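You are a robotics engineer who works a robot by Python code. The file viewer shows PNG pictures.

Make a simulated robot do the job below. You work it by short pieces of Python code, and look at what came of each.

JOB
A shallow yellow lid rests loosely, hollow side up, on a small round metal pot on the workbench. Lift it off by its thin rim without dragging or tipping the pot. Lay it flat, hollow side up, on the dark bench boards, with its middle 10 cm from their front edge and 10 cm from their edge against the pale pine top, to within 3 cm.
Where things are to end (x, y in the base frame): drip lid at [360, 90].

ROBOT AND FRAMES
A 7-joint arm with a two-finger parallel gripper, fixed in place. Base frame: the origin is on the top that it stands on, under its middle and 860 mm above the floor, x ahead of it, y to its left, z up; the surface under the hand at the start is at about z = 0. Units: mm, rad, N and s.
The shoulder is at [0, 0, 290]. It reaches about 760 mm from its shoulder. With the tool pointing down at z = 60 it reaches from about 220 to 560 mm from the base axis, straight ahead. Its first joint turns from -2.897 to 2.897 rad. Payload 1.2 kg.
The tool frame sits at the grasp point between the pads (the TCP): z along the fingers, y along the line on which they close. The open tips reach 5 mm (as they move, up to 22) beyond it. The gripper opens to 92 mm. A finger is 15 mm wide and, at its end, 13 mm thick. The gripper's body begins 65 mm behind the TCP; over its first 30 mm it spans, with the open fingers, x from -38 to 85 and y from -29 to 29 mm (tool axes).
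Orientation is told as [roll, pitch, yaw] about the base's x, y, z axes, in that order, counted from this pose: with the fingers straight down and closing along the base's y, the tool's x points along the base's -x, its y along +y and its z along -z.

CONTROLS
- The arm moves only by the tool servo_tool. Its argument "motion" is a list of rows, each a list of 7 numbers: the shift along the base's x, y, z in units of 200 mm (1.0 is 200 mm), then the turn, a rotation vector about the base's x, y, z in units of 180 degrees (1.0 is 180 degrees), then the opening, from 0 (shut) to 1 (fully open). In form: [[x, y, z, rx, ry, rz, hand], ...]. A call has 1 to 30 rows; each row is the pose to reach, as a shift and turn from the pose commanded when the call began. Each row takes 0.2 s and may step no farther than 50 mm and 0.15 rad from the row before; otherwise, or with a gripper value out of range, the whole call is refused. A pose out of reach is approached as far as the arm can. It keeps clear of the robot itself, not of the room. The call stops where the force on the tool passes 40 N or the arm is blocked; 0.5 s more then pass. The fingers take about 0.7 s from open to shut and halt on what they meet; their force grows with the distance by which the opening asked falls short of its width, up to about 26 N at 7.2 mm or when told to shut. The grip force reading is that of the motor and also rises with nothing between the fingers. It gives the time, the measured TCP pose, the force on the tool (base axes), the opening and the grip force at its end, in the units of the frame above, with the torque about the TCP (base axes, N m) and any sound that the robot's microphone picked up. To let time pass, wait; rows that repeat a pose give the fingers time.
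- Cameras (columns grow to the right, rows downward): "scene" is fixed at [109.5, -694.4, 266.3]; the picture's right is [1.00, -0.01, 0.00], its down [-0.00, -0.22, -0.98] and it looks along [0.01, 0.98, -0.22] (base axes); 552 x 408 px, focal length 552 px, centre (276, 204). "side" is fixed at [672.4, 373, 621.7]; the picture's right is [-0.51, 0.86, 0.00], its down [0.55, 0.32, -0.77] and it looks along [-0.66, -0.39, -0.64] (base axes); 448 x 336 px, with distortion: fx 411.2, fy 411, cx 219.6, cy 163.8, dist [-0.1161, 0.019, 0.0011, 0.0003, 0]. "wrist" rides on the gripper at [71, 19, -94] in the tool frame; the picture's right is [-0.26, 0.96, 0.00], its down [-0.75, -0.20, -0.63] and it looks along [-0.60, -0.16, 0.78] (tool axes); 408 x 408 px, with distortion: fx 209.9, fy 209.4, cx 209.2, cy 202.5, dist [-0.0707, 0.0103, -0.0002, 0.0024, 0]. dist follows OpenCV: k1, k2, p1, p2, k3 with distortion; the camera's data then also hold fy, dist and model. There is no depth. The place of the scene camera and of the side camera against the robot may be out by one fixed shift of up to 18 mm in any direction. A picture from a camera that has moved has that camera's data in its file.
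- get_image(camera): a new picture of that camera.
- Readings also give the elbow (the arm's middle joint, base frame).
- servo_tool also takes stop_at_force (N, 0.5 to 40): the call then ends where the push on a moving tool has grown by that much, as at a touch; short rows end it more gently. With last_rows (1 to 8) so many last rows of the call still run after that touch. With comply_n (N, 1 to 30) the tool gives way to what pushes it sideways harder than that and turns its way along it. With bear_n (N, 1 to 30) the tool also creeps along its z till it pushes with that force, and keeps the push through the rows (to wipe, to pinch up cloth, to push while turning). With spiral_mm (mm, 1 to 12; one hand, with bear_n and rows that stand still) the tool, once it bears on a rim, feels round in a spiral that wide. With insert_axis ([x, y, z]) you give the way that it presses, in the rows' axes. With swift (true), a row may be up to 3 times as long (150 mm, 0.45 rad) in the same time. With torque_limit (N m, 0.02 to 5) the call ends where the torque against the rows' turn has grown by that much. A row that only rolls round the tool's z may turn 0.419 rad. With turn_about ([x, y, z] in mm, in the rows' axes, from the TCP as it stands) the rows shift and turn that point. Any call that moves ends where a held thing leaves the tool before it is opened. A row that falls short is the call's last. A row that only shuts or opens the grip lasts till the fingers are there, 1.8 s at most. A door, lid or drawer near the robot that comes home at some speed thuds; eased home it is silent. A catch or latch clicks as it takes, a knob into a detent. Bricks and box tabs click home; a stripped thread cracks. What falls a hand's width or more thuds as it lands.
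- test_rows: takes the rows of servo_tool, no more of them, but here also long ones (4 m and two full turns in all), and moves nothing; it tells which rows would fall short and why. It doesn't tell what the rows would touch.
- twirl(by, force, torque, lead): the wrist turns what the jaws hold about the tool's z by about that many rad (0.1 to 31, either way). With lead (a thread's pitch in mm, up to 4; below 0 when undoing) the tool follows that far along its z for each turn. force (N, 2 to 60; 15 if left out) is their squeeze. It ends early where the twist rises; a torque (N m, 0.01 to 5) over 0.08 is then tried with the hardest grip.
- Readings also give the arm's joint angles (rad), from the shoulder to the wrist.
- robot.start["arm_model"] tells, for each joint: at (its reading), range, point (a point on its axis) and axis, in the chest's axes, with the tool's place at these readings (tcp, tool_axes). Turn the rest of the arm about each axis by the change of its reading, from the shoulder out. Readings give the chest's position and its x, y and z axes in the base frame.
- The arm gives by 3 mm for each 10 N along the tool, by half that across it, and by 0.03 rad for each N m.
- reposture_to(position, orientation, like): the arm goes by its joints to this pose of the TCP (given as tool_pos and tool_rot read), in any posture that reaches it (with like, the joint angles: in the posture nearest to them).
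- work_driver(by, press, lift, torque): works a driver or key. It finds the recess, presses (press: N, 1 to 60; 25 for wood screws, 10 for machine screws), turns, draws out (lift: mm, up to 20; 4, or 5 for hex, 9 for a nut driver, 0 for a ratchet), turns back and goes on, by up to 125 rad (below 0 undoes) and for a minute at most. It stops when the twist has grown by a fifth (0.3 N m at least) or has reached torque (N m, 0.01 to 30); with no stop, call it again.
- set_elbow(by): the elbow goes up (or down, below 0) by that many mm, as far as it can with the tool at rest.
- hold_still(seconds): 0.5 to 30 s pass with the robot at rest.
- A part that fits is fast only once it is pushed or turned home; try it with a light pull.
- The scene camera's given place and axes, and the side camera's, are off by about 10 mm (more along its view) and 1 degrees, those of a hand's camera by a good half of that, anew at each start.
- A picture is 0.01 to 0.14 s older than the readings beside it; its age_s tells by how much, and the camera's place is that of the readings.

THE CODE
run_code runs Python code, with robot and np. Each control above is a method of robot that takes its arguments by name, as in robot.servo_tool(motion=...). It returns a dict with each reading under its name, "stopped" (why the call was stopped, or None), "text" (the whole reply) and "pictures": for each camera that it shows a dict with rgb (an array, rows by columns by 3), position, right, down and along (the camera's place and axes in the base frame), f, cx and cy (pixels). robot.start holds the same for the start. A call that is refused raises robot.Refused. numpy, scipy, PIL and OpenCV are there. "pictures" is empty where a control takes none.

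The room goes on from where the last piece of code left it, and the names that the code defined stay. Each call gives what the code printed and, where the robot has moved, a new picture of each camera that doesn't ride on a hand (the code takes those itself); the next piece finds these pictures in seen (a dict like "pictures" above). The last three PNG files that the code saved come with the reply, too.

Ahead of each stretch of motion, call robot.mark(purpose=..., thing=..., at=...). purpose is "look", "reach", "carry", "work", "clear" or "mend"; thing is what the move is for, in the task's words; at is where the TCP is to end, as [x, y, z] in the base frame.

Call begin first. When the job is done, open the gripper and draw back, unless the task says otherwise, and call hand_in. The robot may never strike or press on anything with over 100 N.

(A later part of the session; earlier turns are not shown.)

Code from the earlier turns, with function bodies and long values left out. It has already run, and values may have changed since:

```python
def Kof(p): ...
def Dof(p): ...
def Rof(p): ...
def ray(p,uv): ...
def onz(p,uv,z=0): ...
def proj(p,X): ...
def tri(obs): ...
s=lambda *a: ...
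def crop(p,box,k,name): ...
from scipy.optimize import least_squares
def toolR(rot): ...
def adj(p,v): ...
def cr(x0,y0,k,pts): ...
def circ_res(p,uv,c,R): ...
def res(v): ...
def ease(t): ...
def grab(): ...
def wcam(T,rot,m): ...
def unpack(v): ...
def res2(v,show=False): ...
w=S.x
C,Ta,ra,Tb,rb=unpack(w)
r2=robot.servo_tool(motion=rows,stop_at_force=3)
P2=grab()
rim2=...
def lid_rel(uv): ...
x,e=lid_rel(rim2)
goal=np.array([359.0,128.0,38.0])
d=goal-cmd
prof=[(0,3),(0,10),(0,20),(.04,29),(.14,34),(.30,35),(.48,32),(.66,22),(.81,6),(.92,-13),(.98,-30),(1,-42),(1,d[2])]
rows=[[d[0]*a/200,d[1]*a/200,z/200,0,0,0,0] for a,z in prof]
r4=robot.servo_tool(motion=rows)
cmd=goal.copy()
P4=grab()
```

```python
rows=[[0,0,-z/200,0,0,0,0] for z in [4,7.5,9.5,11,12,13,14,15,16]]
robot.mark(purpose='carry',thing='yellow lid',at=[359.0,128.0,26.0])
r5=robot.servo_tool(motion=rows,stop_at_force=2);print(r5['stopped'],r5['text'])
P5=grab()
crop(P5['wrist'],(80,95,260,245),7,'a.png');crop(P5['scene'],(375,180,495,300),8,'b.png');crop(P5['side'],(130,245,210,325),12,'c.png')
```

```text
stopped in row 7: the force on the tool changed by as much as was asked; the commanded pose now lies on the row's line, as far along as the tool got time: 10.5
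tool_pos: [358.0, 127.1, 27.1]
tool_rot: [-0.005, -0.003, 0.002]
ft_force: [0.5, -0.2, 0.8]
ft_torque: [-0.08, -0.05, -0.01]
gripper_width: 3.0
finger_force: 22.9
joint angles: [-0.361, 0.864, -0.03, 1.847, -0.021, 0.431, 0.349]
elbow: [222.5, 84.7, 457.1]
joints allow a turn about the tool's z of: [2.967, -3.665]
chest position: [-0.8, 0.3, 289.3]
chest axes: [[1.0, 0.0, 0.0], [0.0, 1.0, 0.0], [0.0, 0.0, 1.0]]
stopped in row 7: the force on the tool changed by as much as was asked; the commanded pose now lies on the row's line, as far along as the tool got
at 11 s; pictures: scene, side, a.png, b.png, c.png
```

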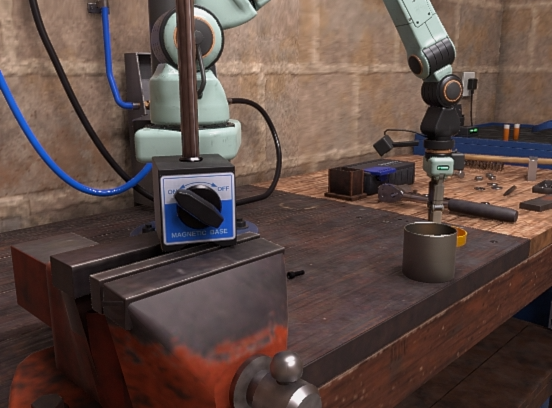

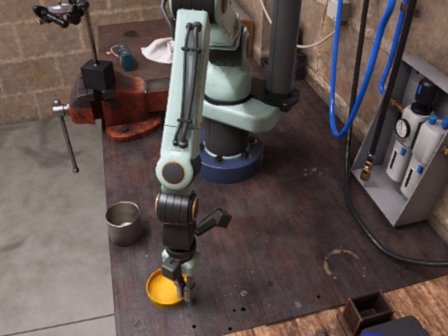

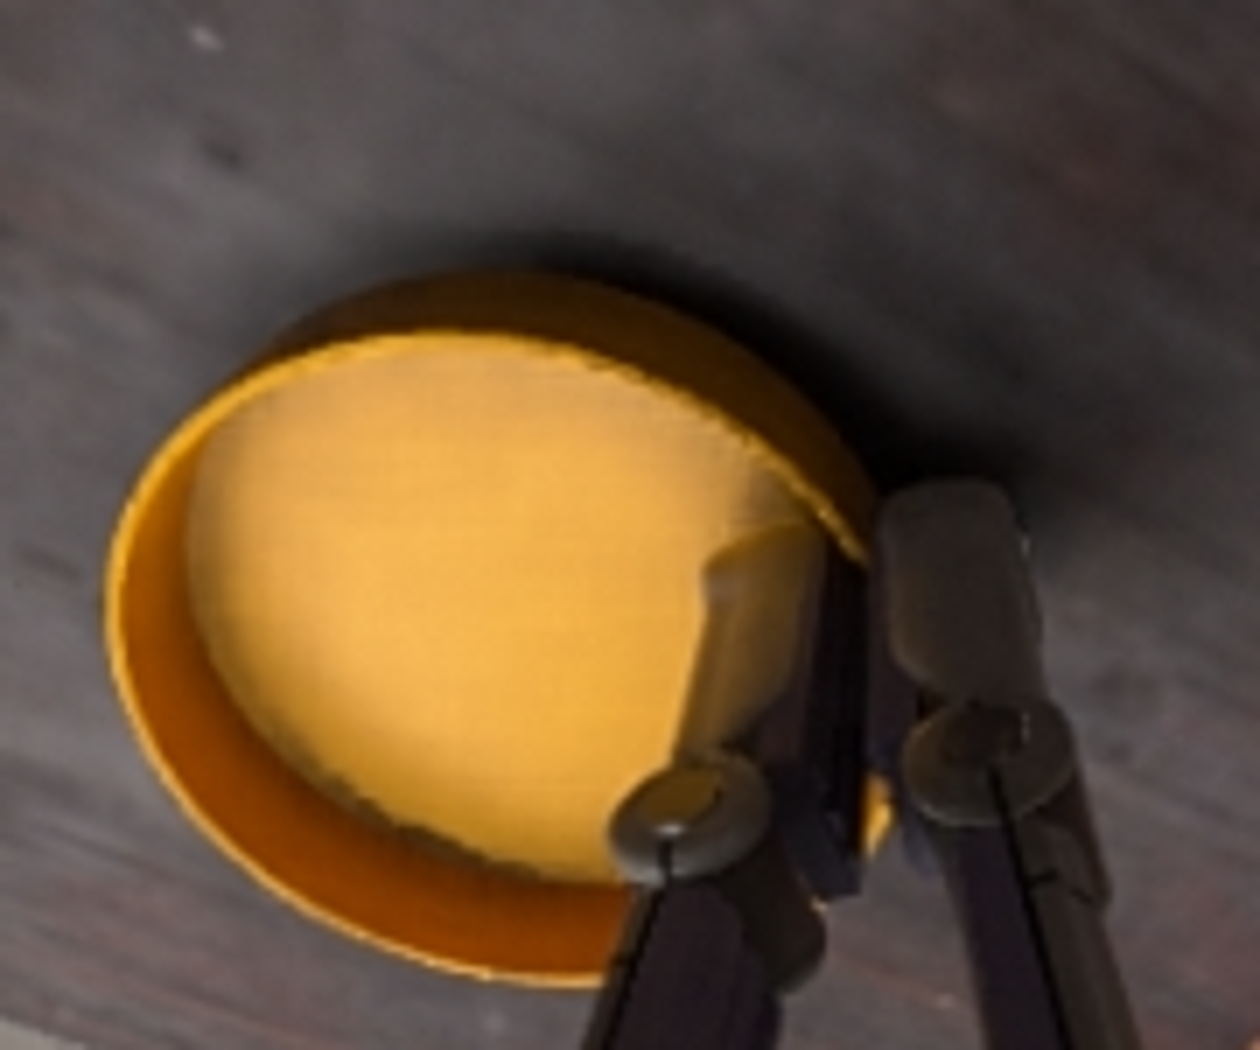

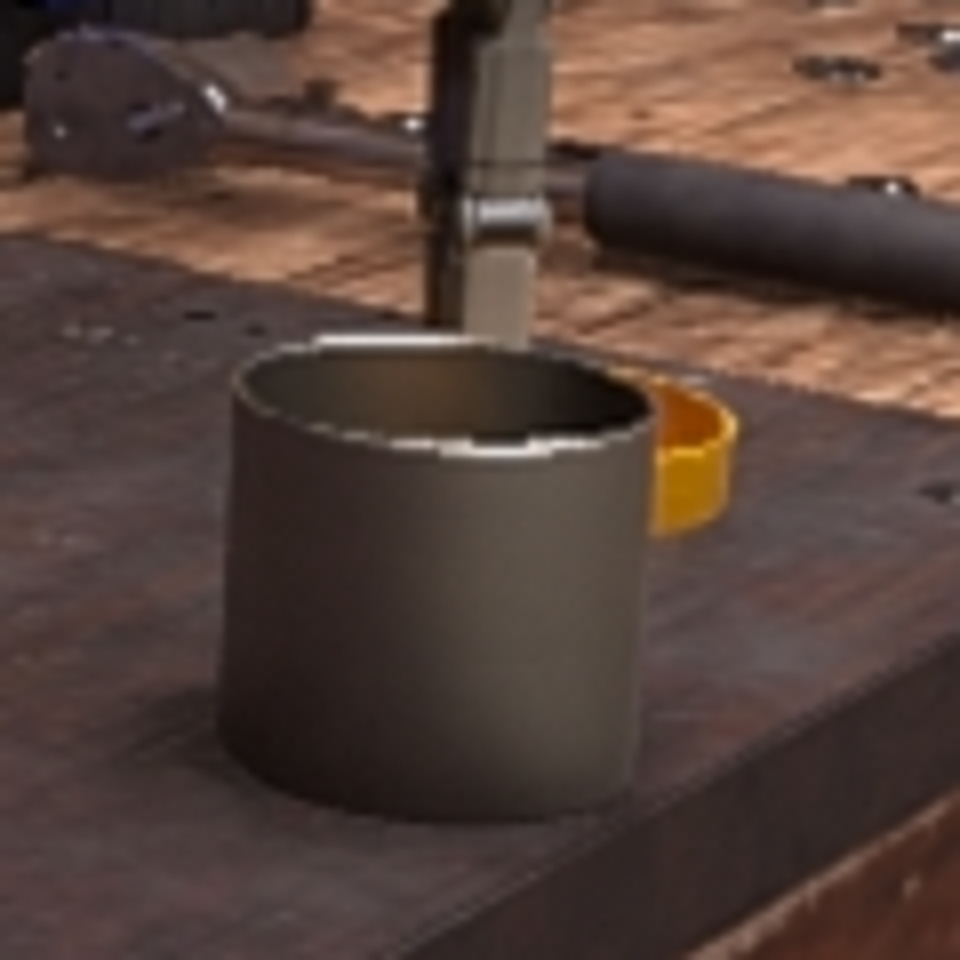

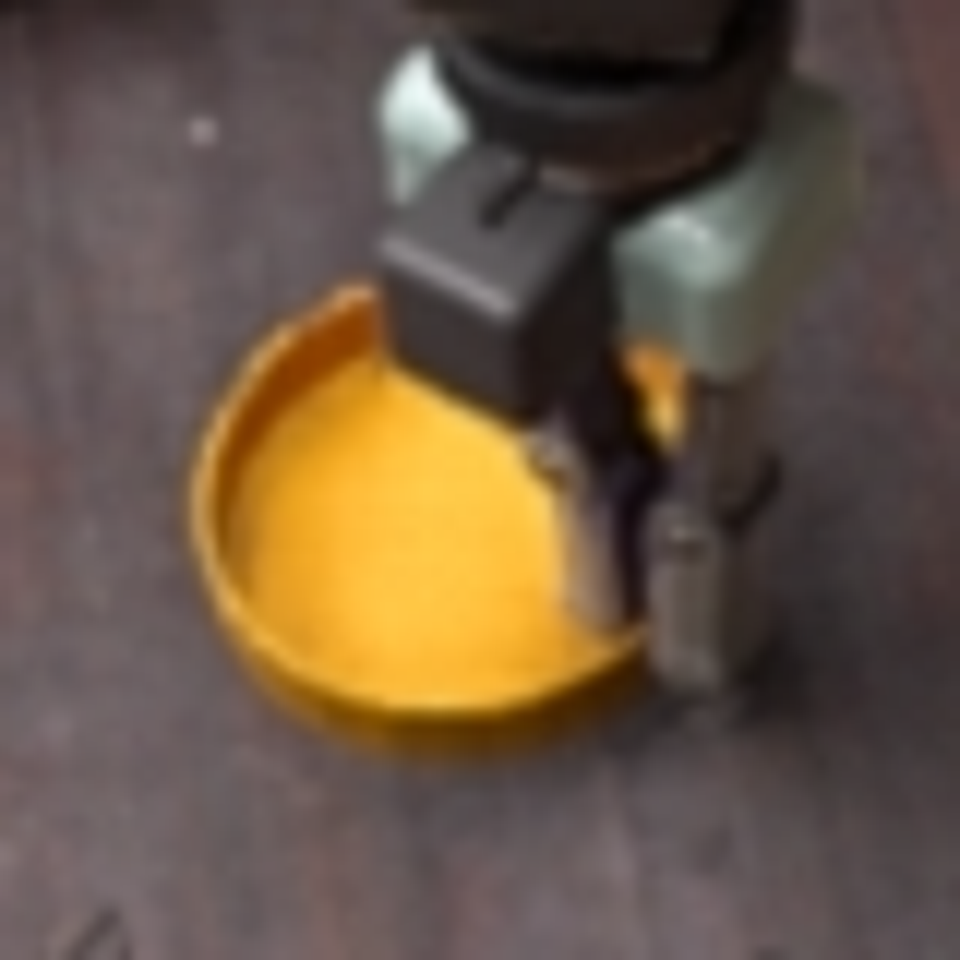

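```python
rows=[[0,0,z/200,0,0,0,h] for z,h in [(0,.24),(6,.24),(20,.24),(42,.24),(70,.4),(98,.7),(118,1),(125,1)]]
robot.mark(purpose='clear',thing='yellow lid',at=[359.0,128.0,152.0])
r6=robot.servo_tool(motion=rows);print(r6['stopped'],r6['text'])
P6=grab()
crop(P6['wrist'],(0,0,408,408),3,'a.png');crop(P6['scene'],(385,195,485,295),10,'b.png');crop(P6['side'],(90,185,230,325),7,'c.png')
```

```text
None time: 12.9
tool_pos: [358.4, 127.6, 151.5]
tool_rot: [-0.003, 0.001, 0.002]
ft_force: [0.7, -0.5, 0.3]
ft_torque: [0.04, 0.01, -0.01]
gripper_width: 91.6
finger_force: 0.1
joint angles: [-0.36, 0.539, -0.026, 1.847, -0.017, 0.757, 0.346]
elbow: [162.6, 64.2, 528.1]
joints allow a turn about the tool's z of: [2.793, -3.665]
chest position: [-0.8, 0.3, 289.3]
chest axes: [[1.0, 0.0, 0.0], [0.0, 1.0, 0.0], [0.0, 0.0, 1.0]]
at 13 s; pictures: scene, side, a.png, b.png, c.png
```

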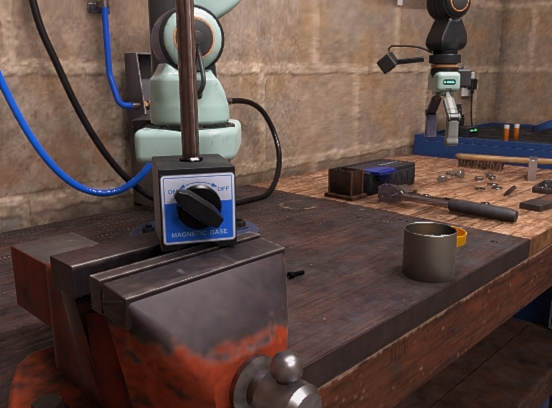

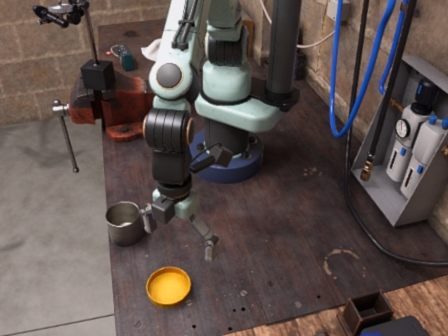

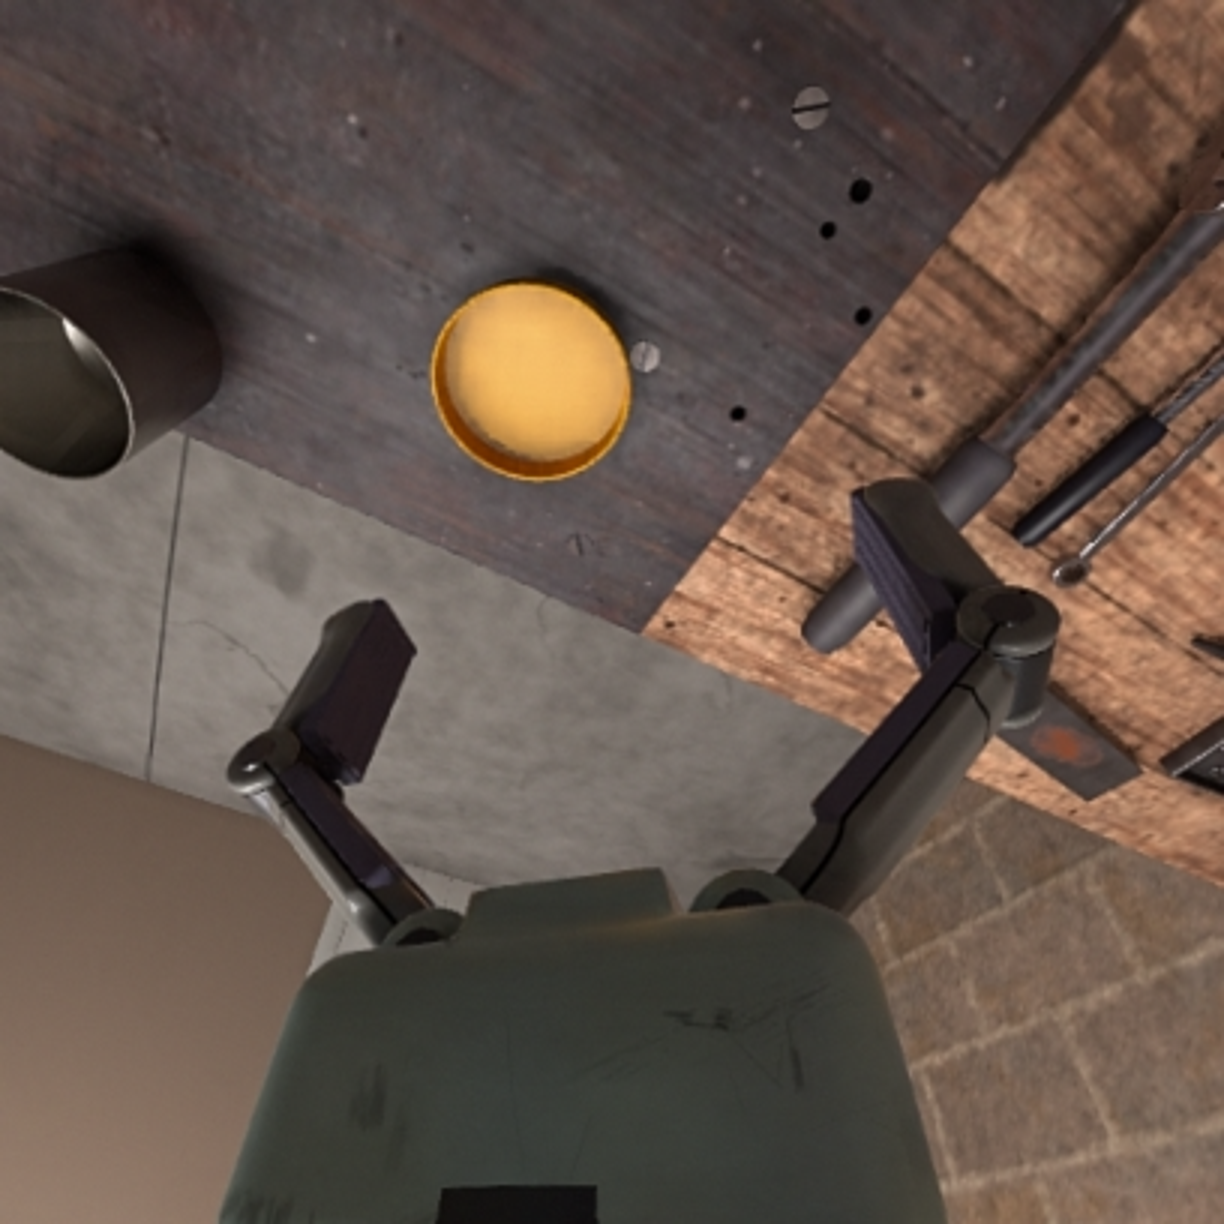

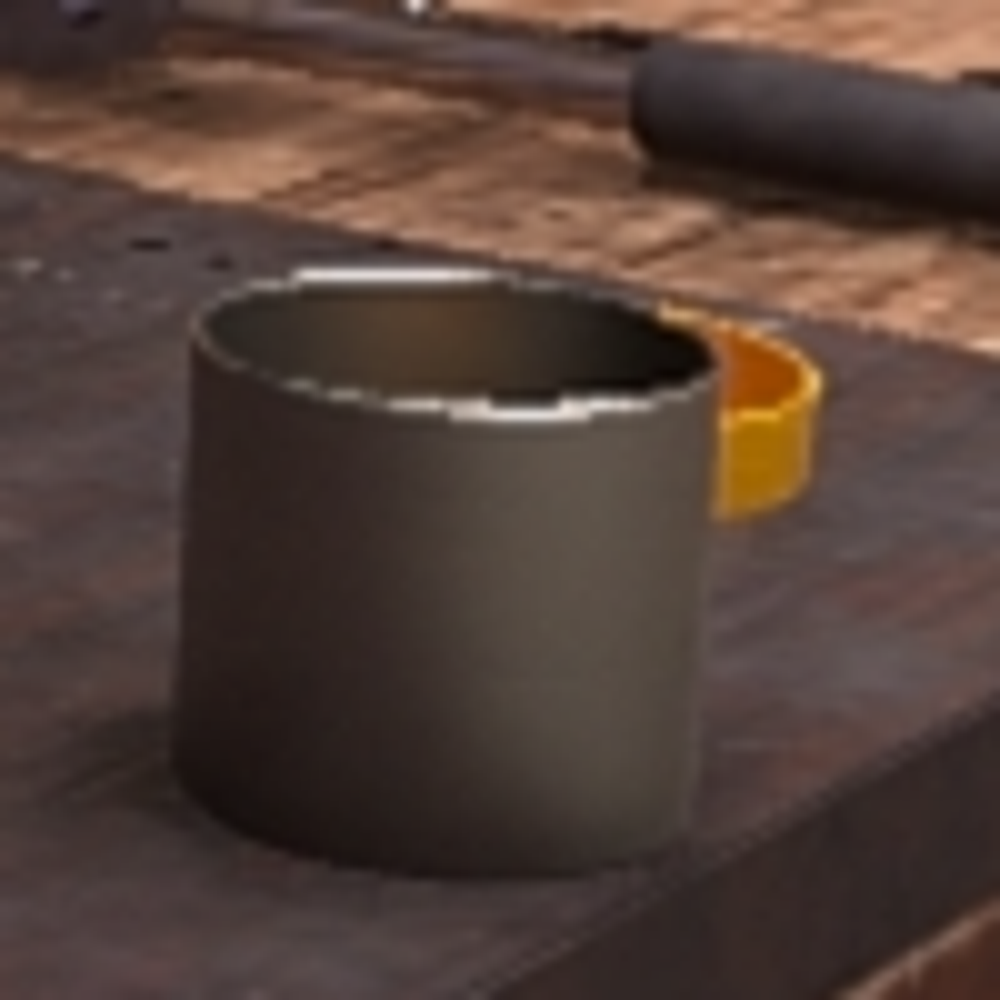

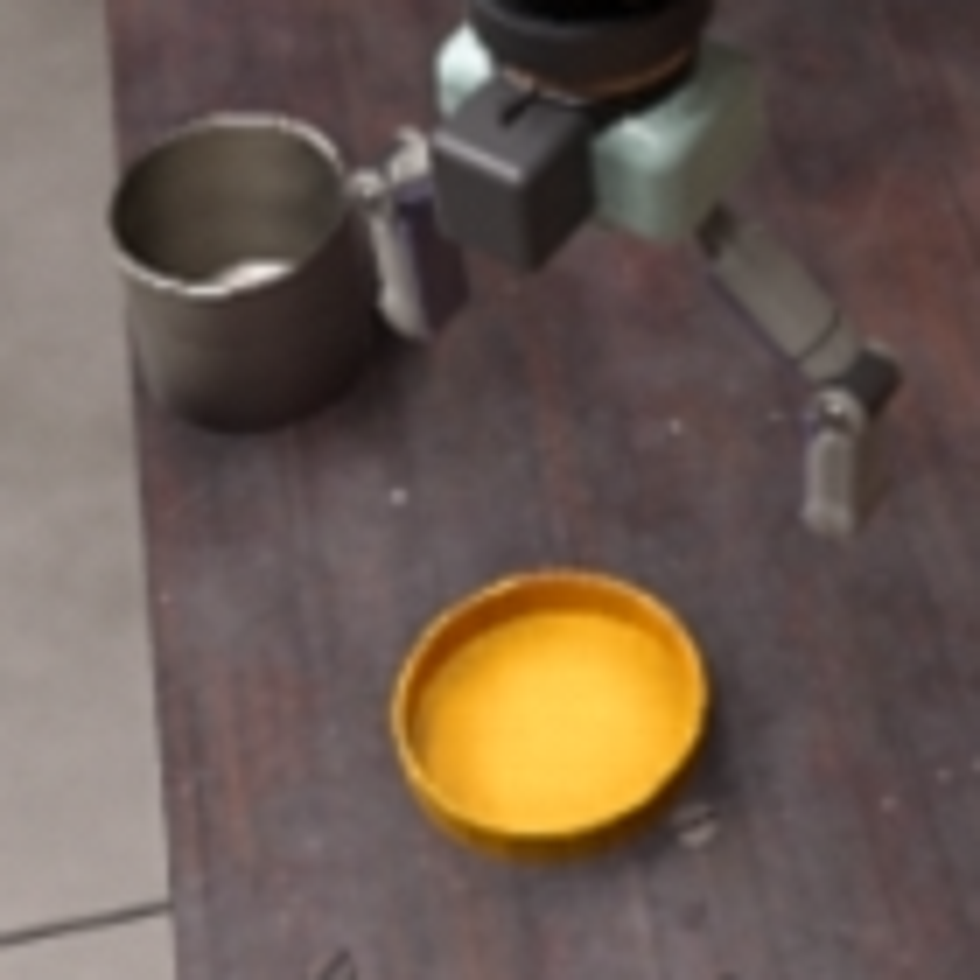

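```python
cw=wcam(np.array(r6['tool_pos']),r6['tool_rot'],w[12:18])
uv=cr(0,0,3,[433,375,450,320,520,283,590,307,631,385,605,453,540,480,470,452])
c1=least_squares(lambda x:circ_res(cw,uv,np.r_[x,14.5],w[21]),[360,90.]).x
uv=cr(90,185,7,[399,712,440,620,555,572,660,608,704,690,660,785,540,837,440,803])
c2=least_squares(lambda x:circ_res(C['side'],uv,np.r_[x,14.5],w[21]),[360,90.]).x
def dl(c,a,b):
    a,b=onz(cw,[a,b])[:,:2];t=(b-a)/np.linalg.norm(b-a);e=c-a;return abs(e[0]*t[1]-e[1]*t[0])
print(c1,c2,'front',dl(c1,s(187,436),s(641,633)),'pine',dl(c1,s(947,241),s(641,633)))
```

```text
[358.03  93.02] [359.1   92.13] front 94.47429210507309 pine 102.65982872359467
at 13 s; pictures: none, as the robot has not moved
```

Request:
hand_in()

```text
Handed in.
```

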